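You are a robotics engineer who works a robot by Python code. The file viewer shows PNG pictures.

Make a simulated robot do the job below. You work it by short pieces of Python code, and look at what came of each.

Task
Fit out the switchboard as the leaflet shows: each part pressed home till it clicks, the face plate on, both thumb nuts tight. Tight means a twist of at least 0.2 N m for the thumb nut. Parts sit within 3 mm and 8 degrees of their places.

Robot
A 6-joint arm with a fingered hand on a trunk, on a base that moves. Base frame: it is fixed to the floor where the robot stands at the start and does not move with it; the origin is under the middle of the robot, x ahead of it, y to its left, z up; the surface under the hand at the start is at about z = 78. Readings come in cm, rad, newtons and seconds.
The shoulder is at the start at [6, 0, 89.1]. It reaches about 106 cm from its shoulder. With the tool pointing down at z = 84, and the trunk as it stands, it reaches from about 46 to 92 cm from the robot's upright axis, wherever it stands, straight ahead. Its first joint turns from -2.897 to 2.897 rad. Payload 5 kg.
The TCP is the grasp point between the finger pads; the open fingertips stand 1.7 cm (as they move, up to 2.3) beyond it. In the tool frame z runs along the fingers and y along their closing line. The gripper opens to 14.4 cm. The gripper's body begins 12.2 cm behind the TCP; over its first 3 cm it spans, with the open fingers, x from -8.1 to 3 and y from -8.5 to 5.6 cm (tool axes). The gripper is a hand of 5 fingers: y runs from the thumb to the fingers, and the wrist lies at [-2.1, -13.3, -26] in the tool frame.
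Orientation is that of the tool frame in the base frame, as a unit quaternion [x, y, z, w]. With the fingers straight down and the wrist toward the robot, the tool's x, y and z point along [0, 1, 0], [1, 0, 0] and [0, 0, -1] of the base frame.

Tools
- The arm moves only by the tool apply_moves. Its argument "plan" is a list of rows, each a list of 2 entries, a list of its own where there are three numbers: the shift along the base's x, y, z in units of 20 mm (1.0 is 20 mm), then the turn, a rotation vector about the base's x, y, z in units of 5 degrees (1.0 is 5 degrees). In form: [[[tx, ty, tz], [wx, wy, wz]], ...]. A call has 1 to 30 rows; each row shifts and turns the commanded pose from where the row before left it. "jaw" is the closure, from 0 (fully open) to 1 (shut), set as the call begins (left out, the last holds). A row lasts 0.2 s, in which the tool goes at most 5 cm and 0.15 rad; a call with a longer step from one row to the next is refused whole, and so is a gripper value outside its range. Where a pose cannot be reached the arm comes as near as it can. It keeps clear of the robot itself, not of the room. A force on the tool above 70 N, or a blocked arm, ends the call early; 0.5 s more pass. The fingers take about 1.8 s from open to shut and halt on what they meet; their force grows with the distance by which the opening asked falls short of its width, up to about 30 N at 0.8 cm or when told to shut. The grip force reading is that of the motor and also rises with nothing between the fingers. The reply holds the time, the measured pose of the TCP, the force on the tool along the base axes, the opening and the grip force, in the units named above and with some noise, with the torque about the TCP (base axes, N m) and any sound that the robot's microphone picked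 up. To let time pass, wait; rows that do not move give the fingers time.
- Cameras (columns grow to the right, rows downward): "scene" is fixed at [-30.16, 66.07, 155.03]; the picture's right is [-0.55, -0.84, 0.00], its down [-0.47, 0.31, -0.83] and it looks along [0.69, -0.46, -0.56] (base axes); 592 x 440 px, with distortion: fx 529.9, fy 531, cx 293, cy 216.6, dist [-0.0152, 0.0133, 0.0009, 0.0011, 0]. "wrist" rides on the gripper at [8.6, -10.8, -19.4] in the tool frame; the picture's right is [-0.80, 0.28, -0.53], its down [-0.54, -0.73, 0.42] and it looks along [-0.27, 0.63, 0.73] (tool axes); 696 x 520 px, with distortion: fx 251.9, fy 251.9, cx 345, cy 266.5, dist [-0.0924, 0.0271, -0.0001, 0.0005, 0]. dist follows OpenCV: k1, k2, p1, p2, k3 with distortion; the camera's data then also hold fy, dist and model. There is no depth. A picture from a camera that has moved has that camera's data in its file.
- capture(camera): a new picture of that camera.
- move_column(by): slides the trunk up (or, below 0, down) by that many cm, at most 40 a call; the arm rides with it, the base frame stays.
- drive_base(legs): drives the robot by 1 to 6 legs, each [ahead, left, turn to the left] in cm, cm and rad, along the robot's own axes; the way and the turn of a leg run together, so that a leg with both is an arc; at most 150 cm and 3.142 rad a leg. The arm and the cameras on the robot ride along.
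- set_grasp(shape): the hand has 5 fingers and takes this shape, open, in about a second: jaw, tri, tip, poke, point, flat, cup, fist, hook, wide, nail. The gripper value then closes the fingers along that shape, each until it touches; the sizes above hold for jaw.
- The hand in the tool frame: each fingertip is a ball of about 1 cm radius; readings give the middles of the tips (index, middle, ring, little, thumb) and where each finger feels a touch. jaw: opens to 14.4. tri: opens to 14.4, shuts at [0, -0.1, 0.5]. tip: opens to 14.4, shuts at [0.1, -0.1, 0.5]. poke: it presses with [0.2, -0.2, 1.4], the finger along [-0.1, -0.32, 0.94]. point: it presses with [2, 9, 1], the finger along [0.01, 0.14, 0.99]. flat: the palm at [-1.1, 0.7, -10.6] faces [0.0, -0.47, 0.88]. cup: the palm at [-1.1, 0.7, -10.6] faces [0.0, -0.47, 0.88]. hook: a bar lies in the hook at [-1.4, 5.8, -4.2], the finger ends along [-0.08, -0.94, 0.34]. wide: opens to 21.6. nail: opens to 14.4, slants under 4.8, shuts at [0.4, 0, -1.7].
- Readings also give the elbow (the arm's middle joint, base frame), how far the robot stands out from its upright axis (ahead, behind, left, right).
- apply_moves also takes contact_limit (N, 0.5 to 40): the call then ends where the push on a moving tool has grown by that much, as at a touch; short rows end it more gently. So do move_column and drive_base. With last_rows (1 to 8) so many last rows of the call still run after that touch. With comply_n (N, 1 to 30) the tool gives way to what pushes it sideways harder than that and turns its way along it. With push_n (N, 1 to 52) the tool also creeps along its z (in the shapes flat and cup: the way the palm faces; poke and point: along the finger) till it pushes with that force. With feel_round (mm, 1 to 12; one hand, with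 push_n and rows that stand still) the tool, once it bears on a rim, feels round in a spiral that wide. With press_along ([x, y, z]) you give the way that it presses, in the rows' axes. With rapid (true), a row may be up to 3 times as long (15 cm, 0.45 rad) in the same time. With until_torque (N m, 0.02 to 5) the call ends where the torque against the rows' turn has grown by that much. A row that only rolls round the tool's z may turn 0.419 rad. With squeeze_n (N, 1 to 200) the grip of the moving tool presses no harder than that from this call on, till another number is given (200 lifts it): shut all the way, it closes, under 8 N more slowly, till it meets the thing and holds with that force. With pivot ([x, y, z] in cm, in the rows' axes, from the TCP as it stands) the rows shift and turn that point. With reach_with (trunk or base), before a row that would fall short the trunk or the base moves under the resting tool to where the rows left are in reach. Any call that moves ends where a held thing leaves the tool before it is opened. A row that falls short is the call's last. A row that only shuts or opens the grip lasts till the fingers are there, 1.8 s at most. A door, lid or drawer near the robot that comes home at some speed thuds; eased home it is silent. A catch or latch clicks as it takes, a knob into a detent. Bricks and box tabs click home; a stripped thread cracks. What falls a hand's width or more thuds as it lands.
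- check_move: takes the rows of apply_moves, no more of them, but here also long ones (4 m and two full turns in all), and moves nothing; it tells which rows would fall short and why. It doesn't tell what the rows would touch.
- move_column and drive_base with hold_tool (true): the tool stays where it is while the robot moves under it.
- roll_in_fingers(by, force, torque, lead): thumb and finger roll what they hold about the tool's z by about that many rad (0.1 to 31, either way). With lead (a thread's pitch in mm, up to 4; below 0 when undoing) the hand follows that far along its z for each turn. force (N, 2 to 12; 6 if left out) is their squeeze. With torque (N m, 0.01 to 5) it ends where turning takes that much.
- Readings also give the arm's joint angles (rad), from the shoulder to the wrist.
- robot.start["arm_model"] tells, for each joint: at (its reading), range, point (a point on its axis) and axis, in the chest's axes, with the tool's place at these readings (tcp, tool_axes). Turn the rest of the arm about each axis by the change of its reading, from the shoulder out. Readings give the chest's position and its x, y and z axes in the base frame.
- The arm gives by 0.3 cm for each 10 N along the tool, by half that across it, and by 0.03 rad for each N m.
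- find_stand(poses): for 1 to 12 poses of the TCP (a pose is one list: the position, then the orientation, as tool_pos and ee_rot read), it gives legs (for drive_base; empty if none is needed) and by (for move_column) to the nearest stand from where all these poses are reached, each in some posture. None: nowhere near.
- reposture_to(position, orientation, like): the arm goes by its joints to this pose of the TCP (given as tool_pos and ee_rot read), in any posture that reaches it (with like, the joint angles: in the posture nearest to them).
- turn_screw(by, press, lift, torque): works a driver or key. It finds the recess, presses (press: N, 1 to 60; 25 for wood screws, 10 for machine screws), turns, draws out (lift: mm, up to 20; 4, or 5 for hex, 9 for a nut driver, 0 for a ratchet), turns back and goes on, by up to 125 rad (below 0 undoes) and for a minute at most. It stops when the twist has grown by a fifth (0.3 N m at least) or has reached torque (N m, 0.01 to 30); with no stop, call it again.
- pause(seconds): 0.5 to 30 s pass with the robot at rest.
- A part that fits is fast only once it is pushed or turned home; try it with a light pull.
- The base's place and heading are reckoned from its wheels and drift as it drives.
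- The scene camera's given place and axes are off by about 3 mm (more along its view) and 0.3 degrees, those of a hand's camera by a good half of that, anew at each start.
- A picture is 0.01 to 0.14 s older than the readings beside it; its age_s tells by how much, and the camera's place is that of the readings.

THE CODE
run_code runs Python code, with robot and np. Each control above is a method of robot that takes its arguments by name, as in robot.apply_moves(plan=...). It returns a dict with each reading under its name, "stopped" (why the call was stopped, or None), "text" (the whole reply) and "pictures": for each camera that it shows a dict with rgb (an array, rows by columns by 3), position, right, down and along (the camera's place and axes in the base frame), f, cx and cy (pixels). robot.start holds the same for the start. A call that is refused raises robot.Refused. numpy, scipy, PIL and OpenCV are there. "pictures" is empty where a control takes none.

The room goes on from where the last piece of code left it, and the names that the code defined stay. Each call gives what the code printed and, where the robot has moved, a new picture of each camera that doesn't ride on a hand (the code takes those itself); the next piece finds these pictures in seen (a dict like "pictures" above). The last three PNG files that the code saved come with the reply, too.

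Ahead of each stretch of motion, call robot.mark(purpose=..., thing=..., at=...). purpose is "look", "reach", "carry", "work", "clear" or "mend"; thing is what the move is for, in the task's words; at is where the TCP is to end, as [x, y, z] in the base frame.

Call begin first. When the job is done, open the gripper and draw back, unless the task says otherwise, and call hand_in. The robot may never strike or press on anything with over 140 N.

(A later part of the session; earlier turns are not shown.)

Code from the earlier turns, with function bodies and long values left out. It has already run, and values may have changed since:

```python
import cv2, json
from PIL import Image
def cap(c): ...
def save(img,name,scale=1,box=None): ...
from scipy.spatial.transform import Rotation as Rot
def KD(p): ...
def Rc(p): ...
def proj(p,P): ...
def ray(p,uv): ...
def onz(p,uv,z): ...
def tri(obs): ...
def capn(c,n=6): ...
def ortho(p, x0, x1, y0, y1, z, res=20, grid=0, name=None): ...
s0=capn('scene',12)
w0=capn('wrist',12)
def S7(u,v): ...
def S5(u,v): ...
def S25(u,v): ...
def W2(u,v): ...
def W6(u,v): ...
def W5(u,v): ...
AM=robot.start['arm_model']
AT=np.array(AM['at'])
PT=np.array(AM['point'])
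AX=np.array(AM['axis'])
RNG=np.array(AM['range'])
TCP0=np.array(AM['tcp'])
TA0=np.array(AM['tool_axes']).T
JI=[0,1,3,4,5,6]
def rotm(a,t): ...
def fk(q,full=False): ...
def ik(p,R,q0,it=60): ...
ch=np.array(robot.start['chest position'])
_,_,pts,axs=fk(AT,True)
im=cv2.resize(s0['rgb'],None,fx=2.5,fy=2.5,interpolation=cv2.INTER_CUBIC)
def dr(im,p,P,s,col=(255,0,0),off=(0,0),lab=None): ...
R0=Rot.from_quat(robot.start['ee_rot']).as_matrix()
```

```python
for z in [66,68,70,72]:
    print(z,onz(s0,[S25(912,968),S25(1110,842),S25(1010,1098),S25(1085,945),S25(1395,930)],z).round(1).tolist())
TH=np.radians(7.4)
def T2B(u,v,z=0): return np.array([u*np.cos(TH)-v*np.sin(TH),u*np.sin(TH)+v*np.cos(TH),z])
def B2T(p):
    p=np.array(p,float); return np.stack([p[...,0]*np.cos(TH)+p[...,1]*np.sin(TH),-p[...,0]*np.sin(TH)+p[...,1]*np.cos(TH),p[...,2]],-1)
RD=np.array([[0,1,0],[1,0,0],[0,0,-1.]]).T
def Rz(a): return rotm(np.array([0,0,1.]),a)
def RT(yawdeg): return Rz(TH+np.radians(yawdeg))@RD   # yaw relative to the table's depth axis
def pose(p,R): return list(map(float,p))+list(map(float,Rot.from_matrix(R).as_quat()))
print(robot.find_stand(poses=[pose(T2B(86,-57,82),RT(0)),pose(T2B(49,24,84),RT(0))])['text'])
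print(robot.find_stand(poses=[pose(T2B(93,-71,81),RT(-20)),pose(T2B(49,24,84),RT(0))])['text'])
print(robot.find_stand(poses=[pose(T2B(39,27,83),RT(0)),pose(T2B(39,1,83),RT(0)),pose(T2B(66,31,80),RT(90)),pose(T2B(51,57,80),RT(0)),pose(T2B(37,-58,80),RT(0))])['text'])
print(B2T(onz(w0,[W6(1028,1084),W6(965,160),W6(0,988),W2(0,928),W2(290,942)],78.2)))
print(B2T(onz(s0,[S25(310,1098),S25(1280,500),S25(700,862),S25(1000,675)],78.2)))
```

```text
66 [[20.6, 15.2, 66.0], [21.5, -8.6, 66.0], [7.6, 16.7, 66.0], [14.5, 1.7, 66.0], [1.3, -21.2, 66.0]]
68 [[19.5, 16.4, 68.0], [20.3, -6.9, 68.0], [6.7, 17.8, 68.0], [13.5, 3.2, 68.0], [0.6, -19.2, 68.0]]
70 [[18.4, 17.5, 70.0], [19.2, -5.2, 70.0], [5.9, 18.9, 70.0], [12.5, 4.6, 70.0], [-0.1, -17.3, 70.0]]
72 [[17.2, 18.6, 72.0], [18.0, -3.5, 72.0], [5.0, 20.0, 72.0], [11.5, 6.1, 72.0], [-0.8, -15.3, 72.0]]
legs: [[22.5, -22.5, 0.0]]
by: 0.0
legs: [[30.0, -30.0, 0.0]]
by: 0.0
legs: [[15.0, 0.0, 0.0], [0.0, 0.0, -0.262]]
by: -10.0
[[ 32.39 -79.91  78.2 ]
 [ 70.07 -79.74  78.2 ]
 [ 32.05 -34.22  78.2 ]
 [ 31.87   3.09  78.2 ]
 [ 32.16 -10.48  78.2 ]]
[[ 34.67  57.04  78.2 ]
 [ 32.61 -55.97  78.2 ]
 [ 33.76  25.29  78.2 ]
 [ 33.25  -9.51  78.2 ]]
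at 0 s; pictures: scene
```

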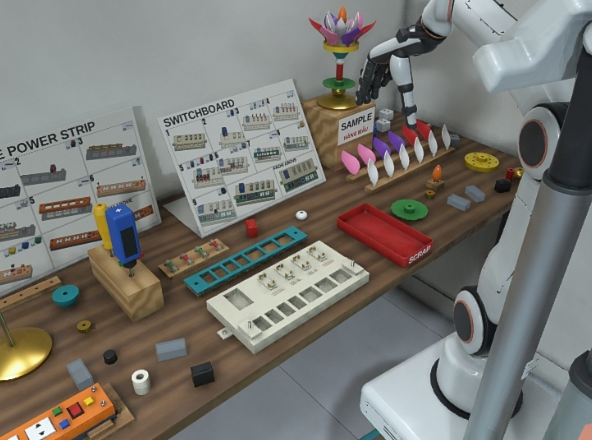

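```python
LAST={}
PICS={'s0':s0,'w0':w0}
def rep(r,full=False):
    global LAST
    LAST=r
    if full: print(r['text']); return r
    p=np.array(r['tool_pos'])
    t=r['text']
    known=('clock','tool_pos','ee_rot','wrist_force','moment','width','grip_force','shape','fingertips','joint angles','elbow','trunk travel','robot x','stands out','chest')
    extra=[l for l in t.split('\n') if not l.startswith(known)]
    print('t%.1f'%r['clock'],'B',p,'T',B2T(p),'F',r['wrist_force'],'M',r['moment'],'w',r['width'],'g',r['grip_force'],'|',' ; '.join(extra))
    return r
robot.mark(purpose='reach',thing='breaker',at=T2B(86,-57,82).tolist())
r=rep(robot.drive_base(legs=[[12.4,-33.7,0]]),True)
w1=capn('wrist',6); PICS['w1']=w1
save(w1,'a.png',2)
```

```text
clock: 2.4
tool_pos: [64.84, -47.69, 108.06]
ee_rot: [0.707, 0.707, -0.001, 0.0]
wrist_force: [0.2, -0.1, -0.4]
moment: [0.0, -0.02, -0.02]
width: 14.37
grip_force: 0.1
shape: jaw
fingertips: [[0.86, 8.08, 0.46], [-1.56, 8.21, 0.56], [-3.85, 8.28, 0.04], [-6.19, 8.02, -2.55], [0.0, -8.25, 0.25]]
joint angles: [0.438, -0.216, 0.0, 1.646, -0.089, 1.335, -0.859]
elbow: [14.95, -32.72, 124.24]
trunk travel left (down, up): [-30.0, 29.0]
robot x, y, heading: [12.96, -34.33, -0.003]
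stands out: [63.0, 31.9, 31.9, 31.9]
chest position: [12.71, -34.36, 88.99]
chest axes: [[1.0, -0.0021, -0.0003], [0.0021, 1.0, -0.0003], [0.0003, 0.0003, 1.0]]
at 2 s; pictures: scene, a.png
```

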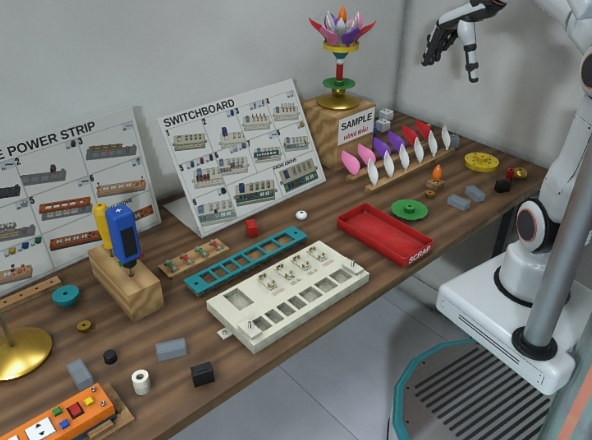

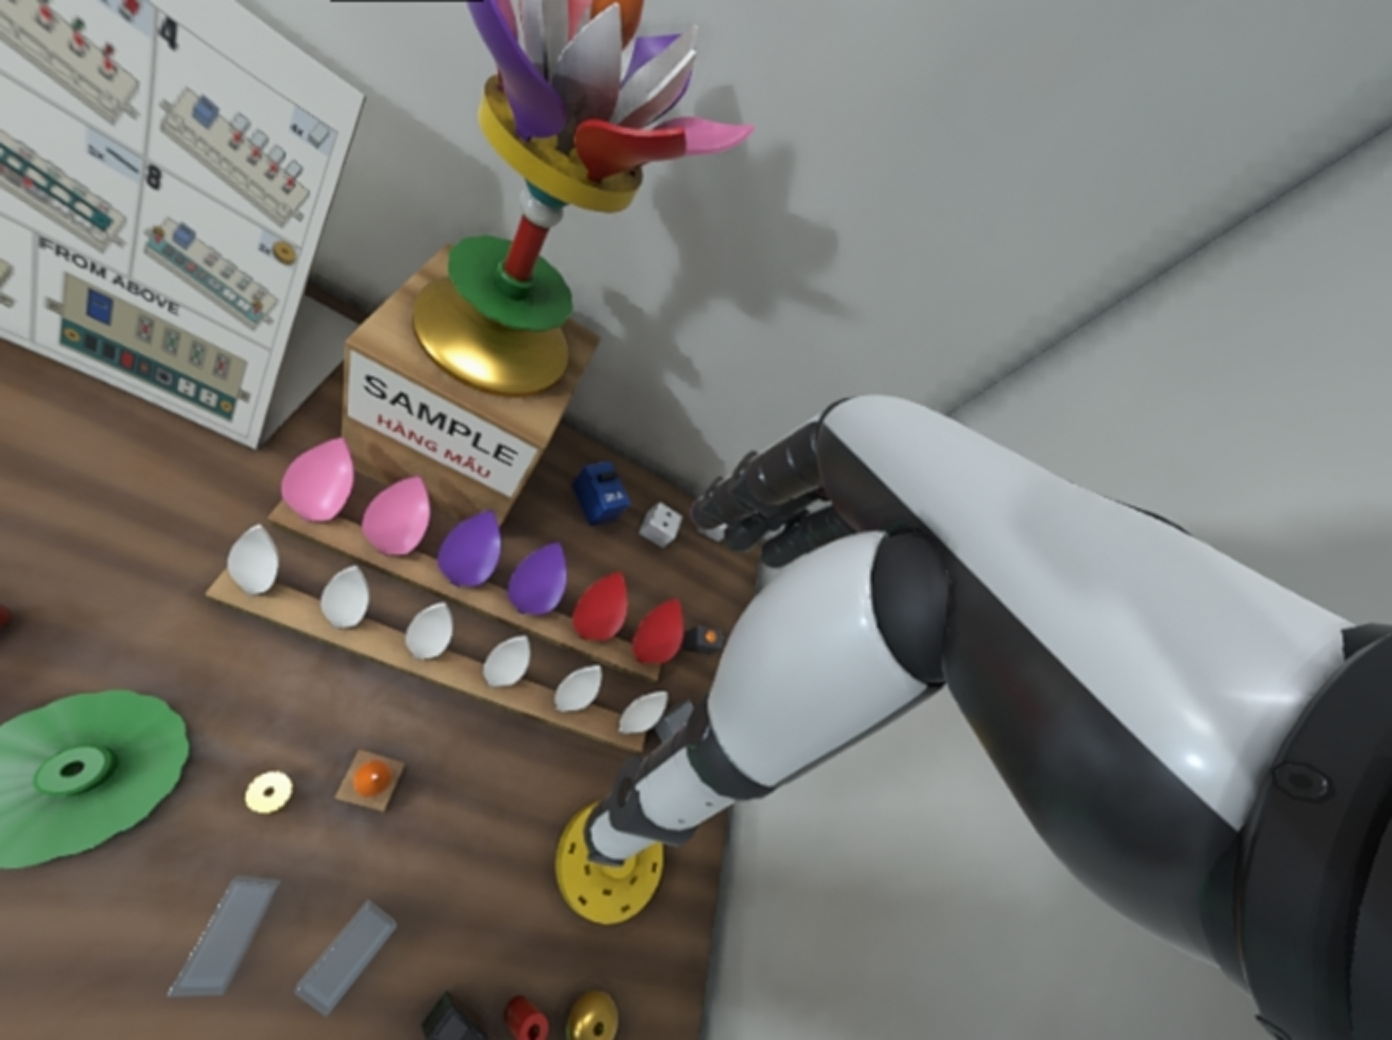

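```python
def orthoT(p,u0,u1,v0,v1,z,res=20,grid=0,name=None,gain=1.0,gamma=1.0):
    us=u1-(np.arange(int(round((u1-u0)*res))))/res; vs=v1-(np.arange(int(round((v1-v0)*res))))/res
    U,V=np.meshgrid(us,vs,indexing='ij')
    X=U*np.cos(TH)-V*np.sin(TH); Y=U*np.sin(TH)+V*np.cos(TH)
    uv=proj(p,np.c_[X.ravel(),Y.ravel(),np.full(X.size,z)]).astype(np.float32)
    im=cv2.remap(p['rgb'],uv[:,0].reshape(X.shape),uv[:,1].reshape(X.shape),cv2.INTER_CUBIC)
    if gain!=1 or gamma!=1: im=np.clip(255*(im/255.)**gamma*gain,0,255).astype(np.uint8)
    if grid:
        ov=im.copy()
        for x in np.arange(np.ceil(u0/grid)*grid,u1,grid):
            r=int(round((u1-x)*res)); cv2.line(ov,(0,r),(im.shape[1],r),(255,255,0),1)
        for y in np.arange(np.ceil(v0/grid)*grid,v1,grid):
            c=int(round((v1-y)*res)); cv2.line(ov,(c,0),(c,im.shape[0]),(255,255,0),1)
        im=cv2.addWeighted(im,.8,ov,.2,0)
        for x in np.arange(np.ceil(u0/grid)*grid,u1,grid):
            r=int(round((u1-x)*res)); cv2.putText(im,'%g'%round(x,2),(0,r-2),0,.45,(0,255,255),1)
        for y in np.arange(np.ceil(v0/grid)*grid,v1,grid):
            c=int(round((v1-y)*res)); cv2.putText(im,'%g'%round(y,2),(c+2,12),0,.45,(0,255,255),1)
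    if name: Image.fromarray(im).save(name)
    return im
s1=capn('scene',8); PICS['s1']=s1
orthoT(w1,55,100,-85,-40,81.5,24,5,'a.png')
save(w1,'b.png',10,(270,215,380,300))
save(w1,'c.png',7,(0,0,190,230))
ps=[robot.capture(camera='wrist') for i in range(5)]
for p in ps: print(p['pictures']['wrist']['position'],p['pictures']['wrist']['along'],[k for k in p.keys()])
```

```text
[ 54.09 -39.07 127.62] [ 0.63 -0.27 -0.73] ['stopped', 'text', 'taken', 'pictures']
[ 54.09 -39.07 127.62] [ 0.63 -0.27 -0.73] ['stopped', 'text', 'taken', 'pictures']
[ 54.09 -39.07 127.62] [ 0.63 -0.27 -0.73] ['stopped', 'text', 'taken', 'pictures']
[ 54.09 -39.07 127.62] [ 0.63 -0.27 -0.73] ['stopped', 'text', 'taken', 'pictures']
[ 54.09 -39.07 127.62] [ 0.63 -0.27 -0.73] ['stopped', 'text', 'taken', 'pictures']
at 2 s; pictures: a.png, b.png, c.png
```

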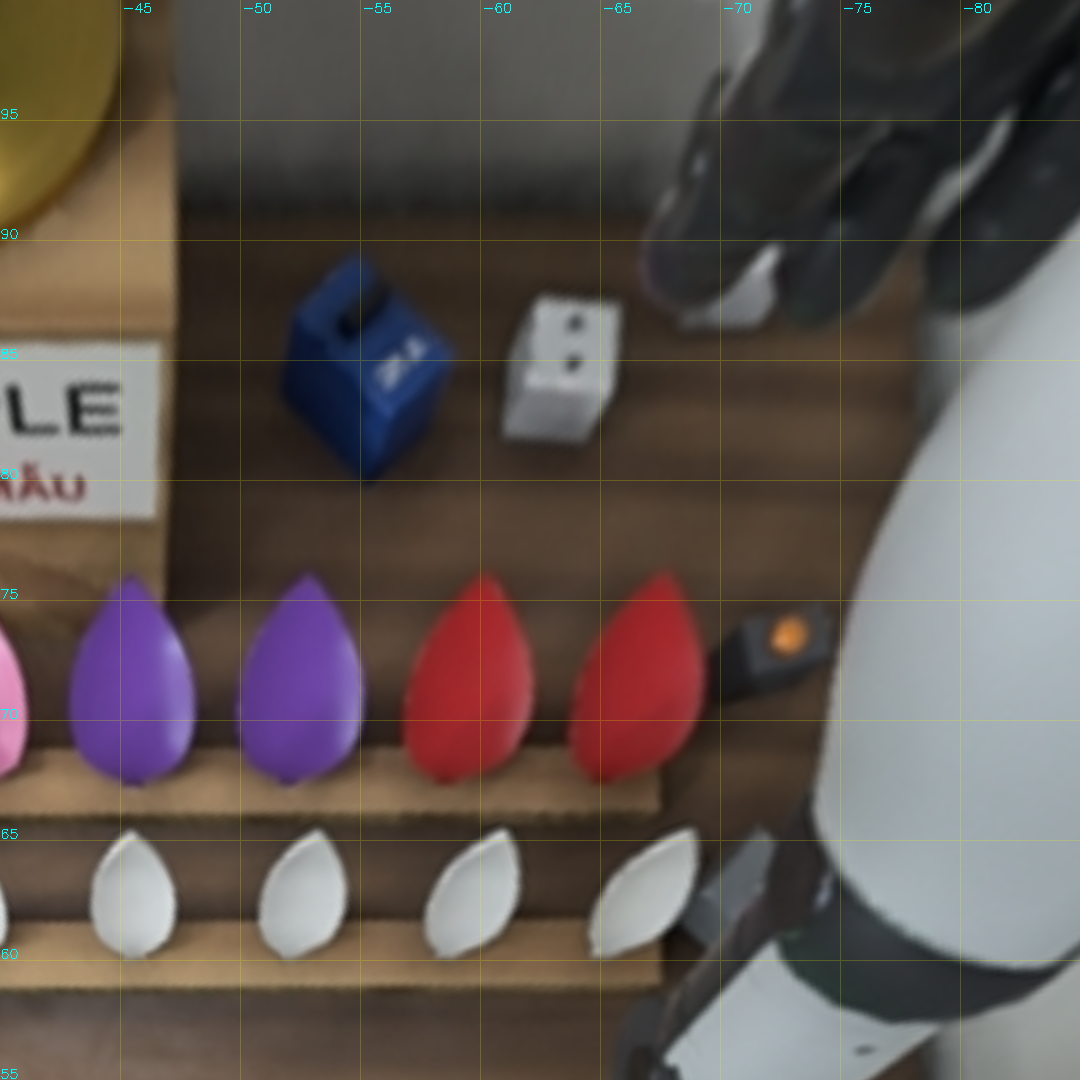

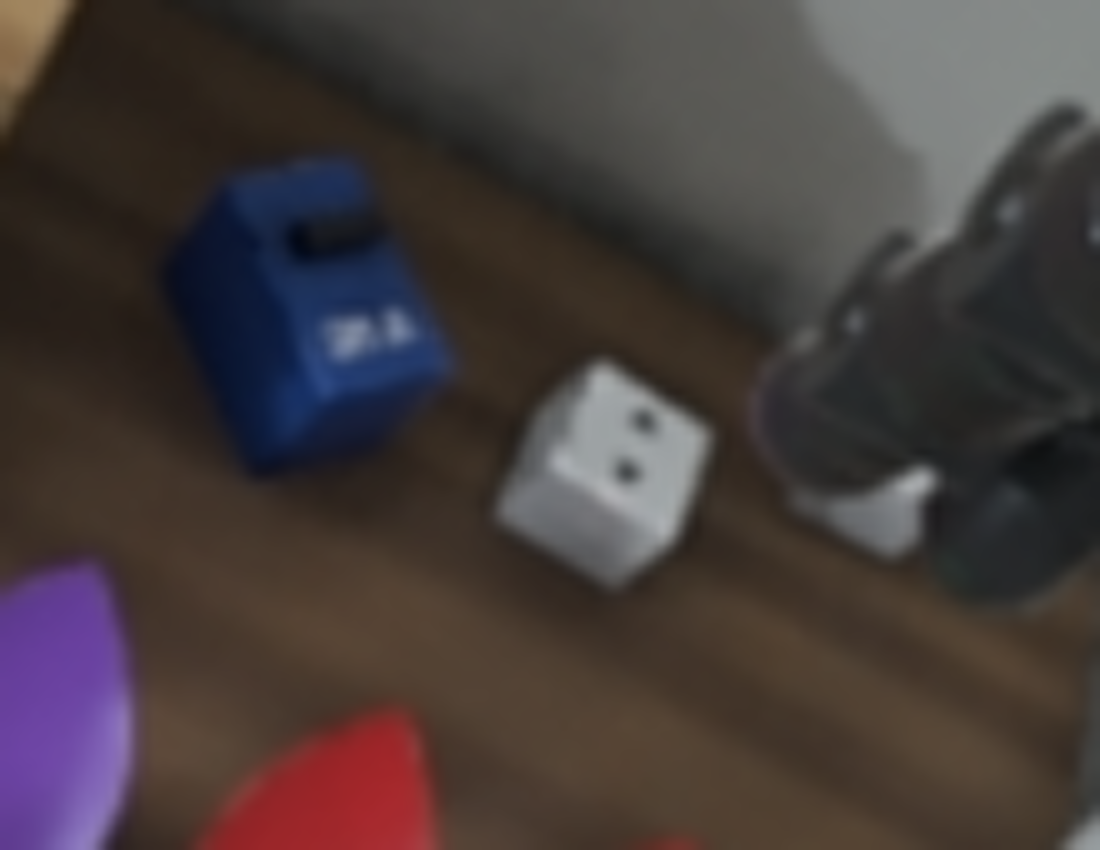

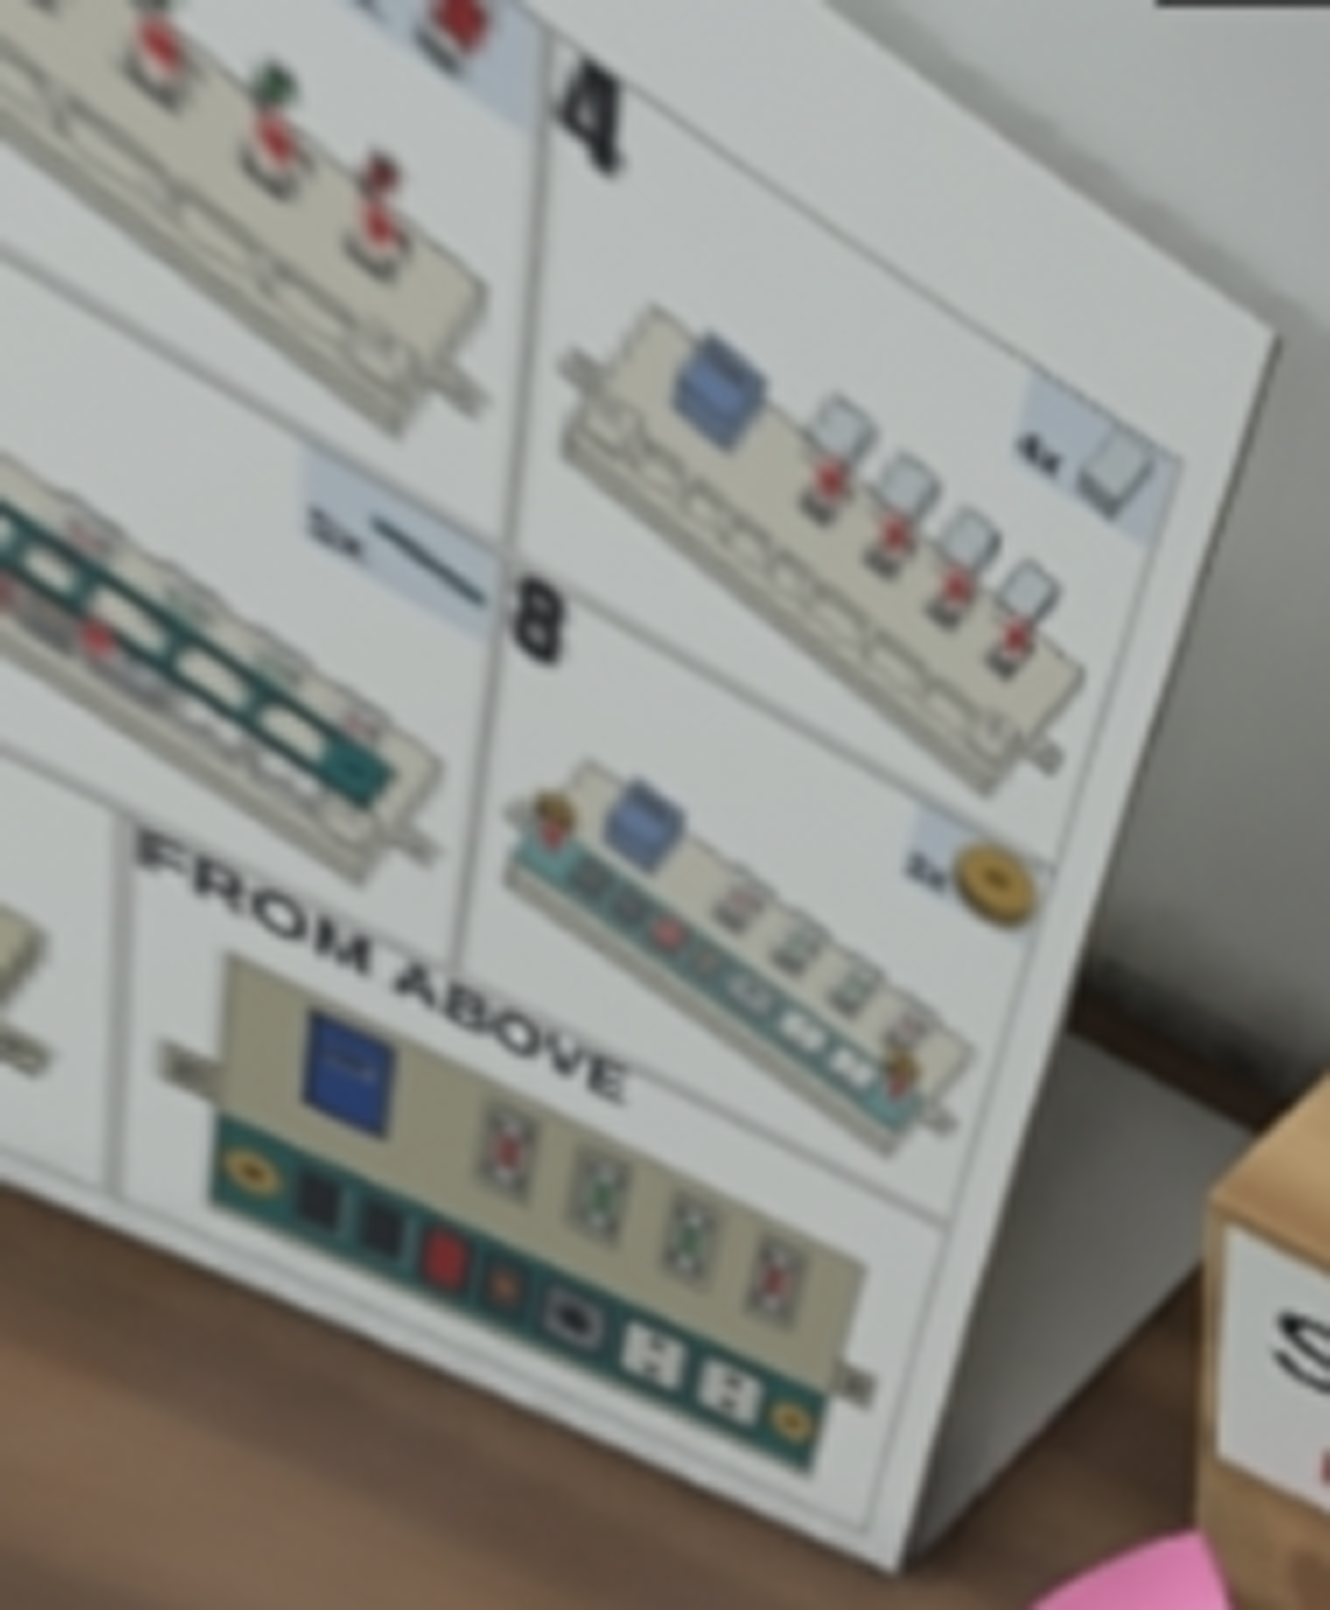

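```python
r=rep(robot.set_grasp(shape='tri'),True)
s2=capn('scene',8); w2=capn('wrist',6); PICS['s2']=s2; PICS['w2']=w2
save(s2,'a.png',9,(400,0,520,100)); save(w2,'b.png',2)
```

```text
clock: 3.3
tool_pos: [64.84, -47.73, 108.07]
ee_rot: [0.708, 0.706, 0.0, -0.001]
wrist_force: [0.4, 0.5, 1.0]
moment: [-0.04, -0.01, 0.01]
width: 14.24
grip_force: 0.0
shape: tri
fingertips: [[1.15, 8.11, 0.5], [-1.28, 8.17, 0.56], [-3.67, -1.02, -7.44], [-5.22, -1.24, -8.06], [0.0, -8.25, 0.25]]
joint angles: [0.438, -0.218, 0.0, 1.646, -0.091, 1.333, -0.857]
elbow: [14.95, -32.72, 124.24]
trunk travel left (down, up): [-30.0, 29.0]
robot x, y, heading: [12.96, -34.33, -0.003]
stands out: [63.0, 31.9, 31.9, 31.9]
chest position: [12.72, -34.39, 88.99]
chest axes: [[1.0, -0.0021, -0.0004], [0.0021, 1.0, -0.0001], [0.0004, 0.0001, 1.0]]
at 3 s; pictures: scene, a.png, b.png
```

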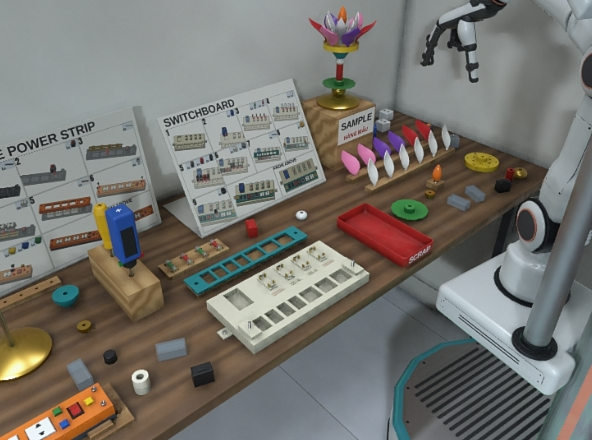

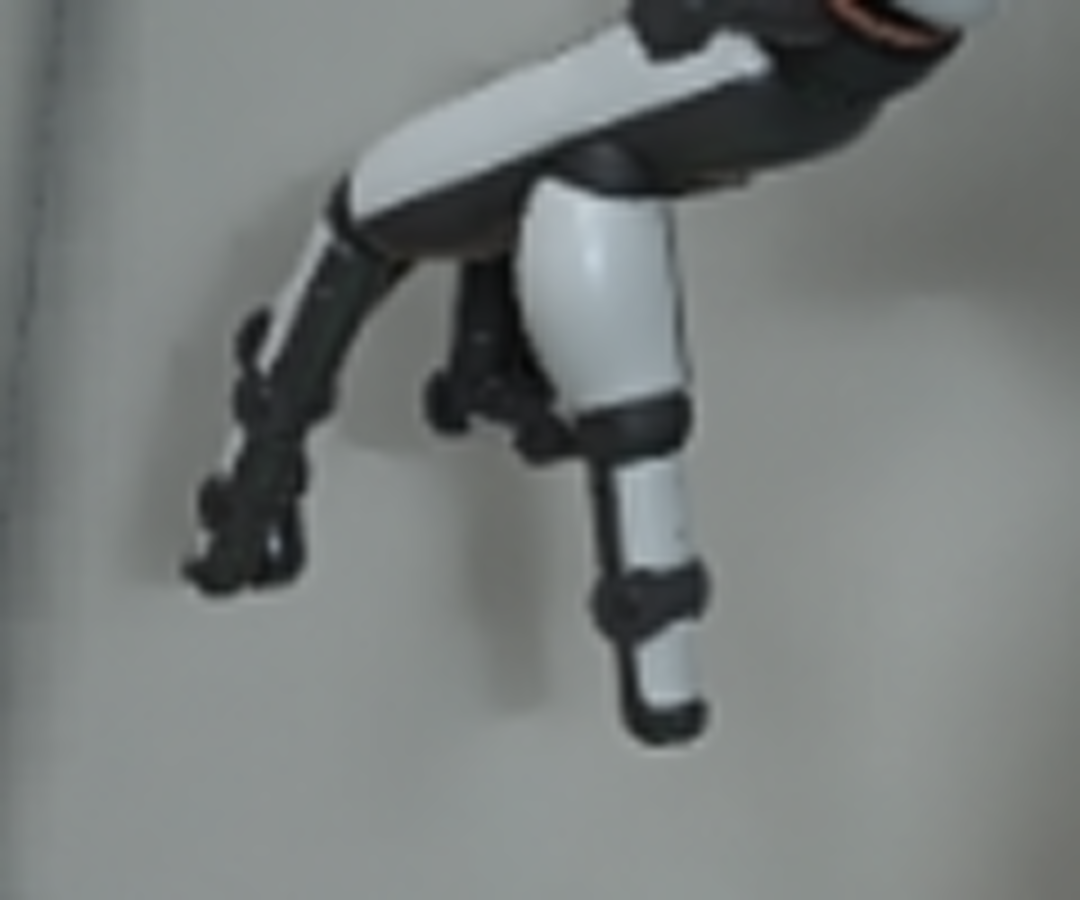

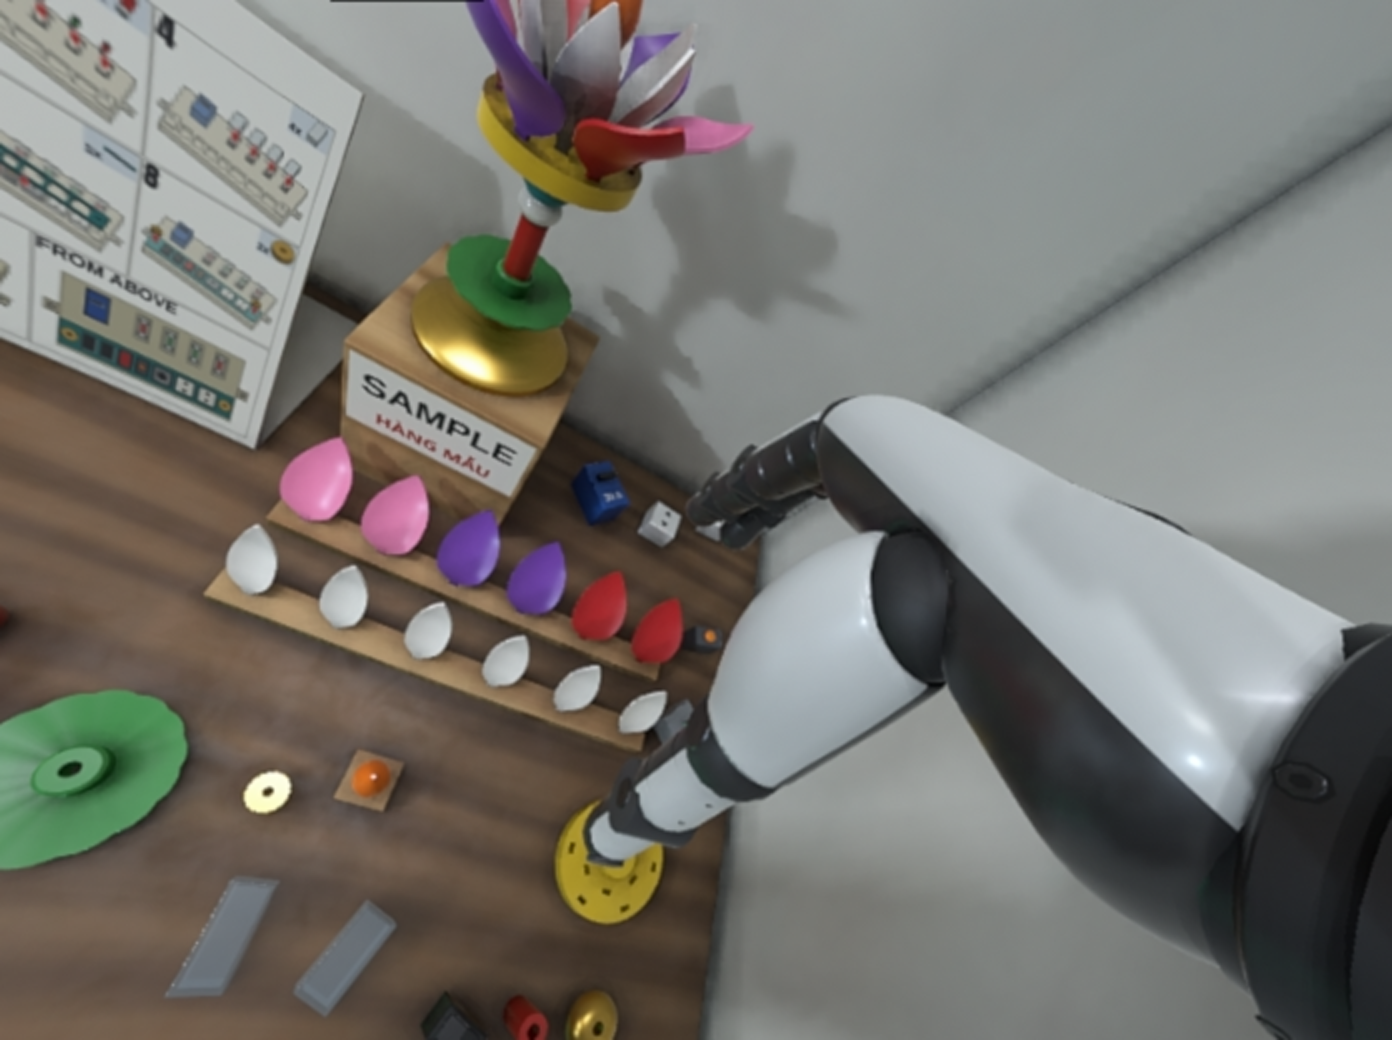

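```python
def cur():
    return np.array(LAST['tool_pos'],float),Rot.from_quat(LAST['ee_rot']).as_matrix()
def plane_view(p,O,ex,ey,a0,a1,b0,b1,res=30,grid=2,name=None,gamma=1):
    A,B=np.meshgrid(a0+np.arange(int((a1-a0)*res))/res,b0+np.arange(int((b1-b0)*res))/res)
    P=O+A.reshape(-1,1)*ex+B.reshape(-1,1)*ey
    uv=proj(p,P).astype(np.float32)
    im=cv2.remap(p['rgb'],uv[:,0].reshape(A.shape),uv[:,1].reshape(A.shape),cv2.INTER_CUBIC)
    if gamma!=1: im=np.clip(255*(im/255.)**gamma,0,255).astype(np.uint8)
    if grid:
        ov=im.copy()
        for x in np.arange(np.ceil(a0/grid)*grid,a1,grid):
            c=int(round((x-a0)*res)); cv2.line(ov,(c,0),(c,im.shape[0]),(255,255,0),1)
        for y in np.arange(np.ceil(b0/grid)*grid,b1,grid):
            c=int(round((y-b0)*res)); cv2.line(ov,(0,c),(im.shape[1],c),(255,255,0),1)
        im=cv2.addWeighted(im,.8,ov,.2,0)
        for x in np.arange(np.ceil(a0/grid)*grid,a1,grid):
            c=int(round((x-a0)*res)); cv2.putText(im,'%g'%round(x,2),(c+2,12),0,.45,(0,255,255),1)
        for y in np.arange(np.ceil(b0/grid)*grid,b1,grid):
            c=int(round((y-b0)*res)); cv2.putText(im,'%g'%round(y,2),(0,c-2),0,.45,(0,255,255),1)
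    if name: Image.fromarray(im).save(name)
    return im
p,R=cur()
plane_view(s2,p+1.2*R[:,0],-R[:,1],R[:,2],-14,18,-22,4,30,2,'a.png',.8)
for n,a,b in [('box top FR',S7(318,174),W2(546,446)),('box top FL',S7(30,272),W2(346,343)),('leaf TR',S5(708,42),W2(361,94)),('leaf BR',S5(880,552),W2(253,449)),('sock2',S7(374,286),W2(665,518)),('lamp',S7(692,315),W2(710,636)),('bud',S7(762,592),W2(372,778)),('wpetal1',S7(278,546),W2(258,524)),('red petal6',S7(607,272),W2(676,600)),('red petal5',S7(513,316),W2(619,573)),('wpetal6',S7(801,308),W2(663,692)),('nut',S7(700,787),W2(267,792))]:
    X,e=tri([(s0,a),(w2,b)]); print(n,B2T(X),e)
print('box top BR',B2T(onz(w2,W2(599,340),90.3)),'table back',B2T(onz(w2,[W2(565,425),W2(680,490)],78.2)),'right',B2T(onz(w2,[W2(756,570),W2(720,880),W2(702,1030)],78.2)))
save(w2,'b.png',5,(230,130,520,330))
```

```text
box top FR [ 76.07 -46.91  94.61] [[0.3, 0.3], [0.1, -0.8]]
box top FL [ 76.41 -30.5   94.28] [[1.3, 1.6], [0.6, -3.9]]
leaf TR [ 88.07 -24.27 104.55] [[0.3, 0.8], [0.4, -1.8]]
leaf BR [ 72.84 -24.39  78.46] [[0.7, 0.6], [0.1, -1.4]]
sock2 [ 86.03 -63.8   81.37] [[0.4, 0.3], [0.1, -0.7]]
lamp [ 73.78 -72.89  81.39] [[0.6, 0.2], [-0.2, -1.0]]
bud [ 50.8  -46.36  85.06] [[0.8, 0.1], [-0.2, -1.7]]
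wpetal1 [ 63.51 -31.68  86.97] [[0.6, 0.4], [0.1, -1.4]]
red petal6 [ 73.77 -65.63  85.59] [[0.8, 0.4], [-0.1, -1.4]]
red petal5 [ 73.88 -58.97  85.3 ] [[0.6, 0.4], [-0.0, -1.2]]
wpetal6 [ 63.31 -65.49  87.46] [[0.6, 0.1], [-0.2, -1.0]]
nut [ 48.38 -40.45  79.47] [[0.8, 0.2], [-0.0, -1.6]]
box top BR [[ 96.83 -46.95  90.3 ]] table back [[ 94.03 -48.48  78.2 ]
 [ 94.03 -66.14  78.2 ]] right [[ 87.89 -80.46  78.2 ]
 [ 50.04 -81.01  78.2 ]
 [ 38.09 -81.19  78.2 ]]
at 3 s; pictures: a.png, b.png
```

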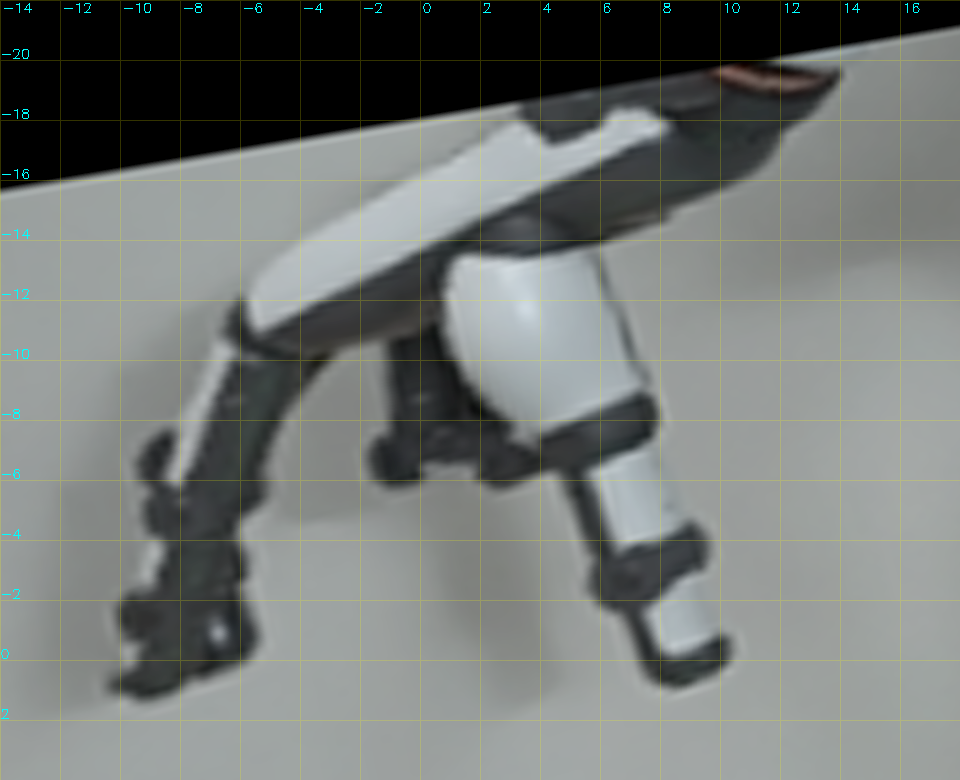

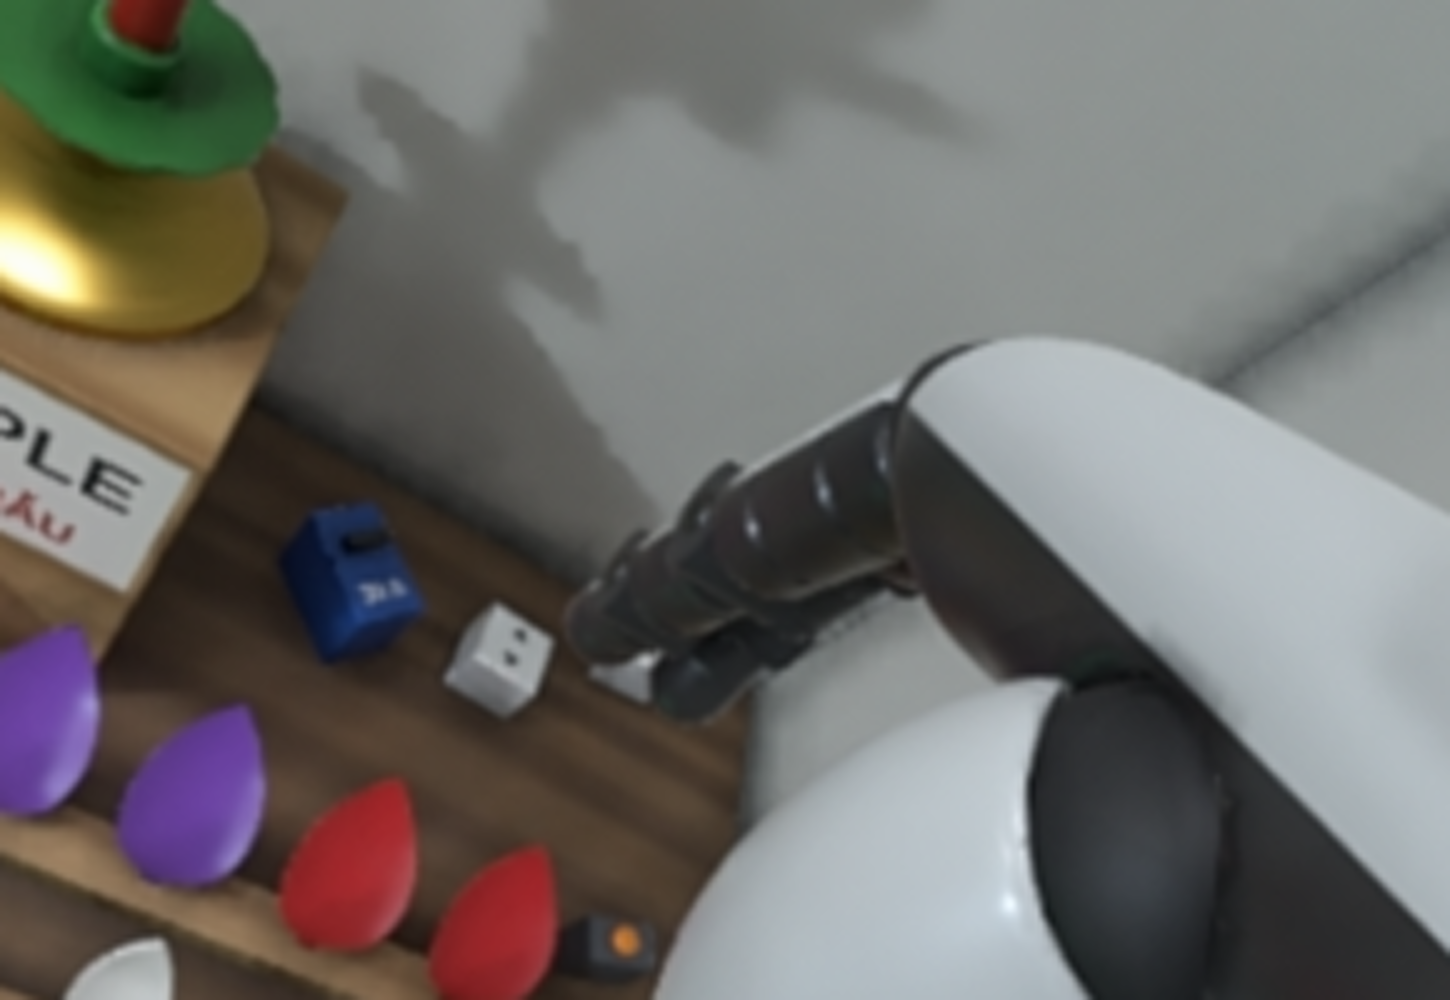

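```python
from scipy.spatial.transform import Slerp
def mkrows(wps,vmax=4.0,wmax=0.13,blend=3.0,start=None,vend=None,acc=1.3):
    """wps: list of (p,R). Smooth rows through them."""
    p0,R0=cur() if start is None else start
    P=[p0]+[np.array(w[0],float) for w in wps]; Rs=[R0]+[w[1] for w in wps]
    for i in range(1,len(Rs)):
        if Rs[i] is None: Rs[i]=Rs[i-1]
    L=[max(np.linalg.norm(P[i+1]-P[i]),Rot.from_matrix(Rs[i+1]@Rs[i].T).magnitude()*vmax/wmax,1e-4) for i in range(len(P)-1)]
    S=np.r_[0,np.cumsum(L)]; P=np.array(P); sl=Slerp(S,Rot.from_matrix(np.array(Rs)))
    def lin(s): return np.array([np.interp(s,S,P[:,k]) for k in range(3)])
    def pos(s):
        for i in range(1,len(S)-1):
            b=min(blend,L[i-1]/2,L[i]/2)
            if abs(s-S[i])<b:
                t=(s-S[i]+b)/(2*b); return (1-t)**2*lin(S[i]-b)+2*t*(1-t)*P[i]+t*t*lin(S[i]+b)
        return lin(s)
    a=min(acc,vmax)
    n=1
    while True:
        v=np.minimum(vmax,np.minimum(a*np.arange(1,n+1),(a if vend is None else vend)*np.arange(n,0,-1)))
        if v.sum()>=S[-1]-1e-9: break
        n+=1
    ss=np.r_[0,np.cumsum(v)]*S[-1]/v.sum(); ss[-1]=S[-1]
    pp=np.array([pos(s) for s in ss]); rr=sl(np.clip(ss,0,S[-1]))
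    rows=[[((pp[i+1]-pp[i])/2).tolist(),(np.degrees((rr[i+1]*rr[i].inv()).as_rotvec())/5).tolist()] for i in range(n)]
    return rows
Z=[[0,0,0],[0,0,0]]
def go(wps,vmax=4.0,wmax=0.13,blend=3.0,hold=0,vend=None,acc=1.3,check=True,**kw):
    rows=mkrows(wps,vmax,wmax,blend,vend=vend,acc=acc)+[Z]*hold
    assert len(rows)<=30,len(rows)
    if check:
        c=robot.check_move(plan=rows)
        if 'short' in c['text'] and 'no row' not in c['text'].lower() and 'none' not in c['text'].lower():
            print('CHECK:',c['text']); raise RuntimeError('check')
    return rep(robot.apply_moves(plan=rows,**kw))
def jw(w): return float(np.clip(1-w/14.3,0,1))
rows=mkrows([(T2B(82.5,-57,97),RT(42))]); print(len(rows)); print(robot.check_move(plan=rows))
rows=mkrows([(T2B(82.5,-57,97),RT(42)),(T2B(85.5,-55.3,81.5),RT(42))]); print(len(rows)); print(robot.check_move(plan=rows))
```

```text
9
{'stopped': None, 'text': 'every row is in reach\nfingertips at the last pose, as now bent (base frame): [[93.6, -38.9, 96.6], [95.5, -40.5, 96.5], [91.3, -49.0, 104.6], [92.4, -50.2, 105.2], [83.8, -52.2, 96.8]]', 'every row is in reach': '', 'fingertips at the last pose, as now bent (base frame)': [[93.6, -38.9, 96.6], [95.5, -40.5, 96.5], [91.3, -49.0, 104.6], [92.4, -50.2, 105.2], [83.8, -52.2, 96.8]], 'pictures': {}}
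13
{'stopped': None, 'text': 'every row is in reach\nfingertips at the last pose, as now bent (base frame): [[96.3, -36.9, 81.1], [98.3, -38.4, 81.0], [94.0, -46.9, 89.1], [95.1, -48.1, 89.7], [86.5, -50.1, 81.3]]', 'every row is in reach': '', 'fingertips at the last pose, as now bent (base frame)': [[96.3, -36.9, 81.1], [98.3, -38.4, 81.0], [94.0, -46.9, 89.1], [95.1, -48.1, 89.7], [86.5, -50.1, 81.3]], 'pictures': {}}
at 3 s; pictures: scene
```

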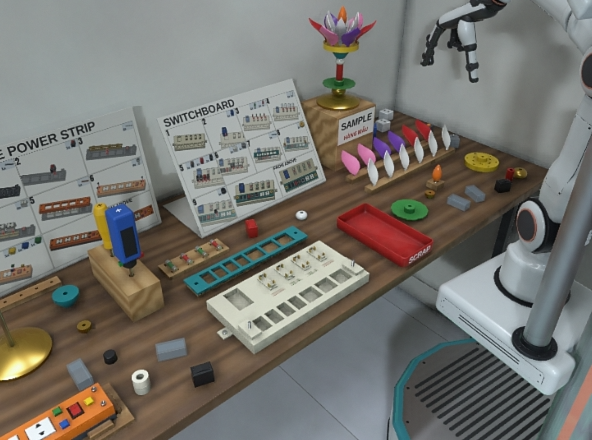

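```python
def go(wps,vmax=4.0,wmax=0.13,blend=3.0,hold=0,vend=None,acc=1.3,check=True,**kw):
    rows=mkrows(wps,vmax,wmax,blend,vend=vend,acc=acc)+[Z]*hold
    assert len(rows)<=30,len(rows)
    if check:
        c=robot.check_move(plan=rows)
        if 'every row is in reach' not in c['text']:
            print('CHECK:',c['text']); raise RuntimeError('check')
    return rep(robot.apply_moves(plan=rows,**kw))
def snap(name,n=6):
    p=capn('wrist',n); p['tool']=cur(); p['tips']=np.array(LAST['fingertips']); PICS[name]=p; return p
go([(T2B(83,-56.5,95),RT(42))],jaw=jw(7.4))
print(LAST['fingertips'],LAST['joint angles'])
w3=snap('w3'); save(w3,'a.png',2)
orthoT(w3,76,96,-70,-46,82,40,2,'b.png',gamma=.7)
```

```text
t6.4 B [ 89.6  -45.3   95.12] T [ 83.02 -56.46  95.12] F [-0.6, -1.0, 0.4] M [0.02, -0.01, 0.01] w 7.35 g 0.1 | joints allow a turn about the tool's z of: [2.443, 0.0]
[[1.16, 4.68, 0.6], [-1.25, 4.81, 0.63], [-3.51, -1.04, -7.88], [-5.26, -1.21, -8.8], [0.02, -4.88, 0.35]] [0.337, 0.761, 0.0, 0.681, 0.058, 1.756, -1.74]
at 6 s; pictures: scene, a.png, b.png
```

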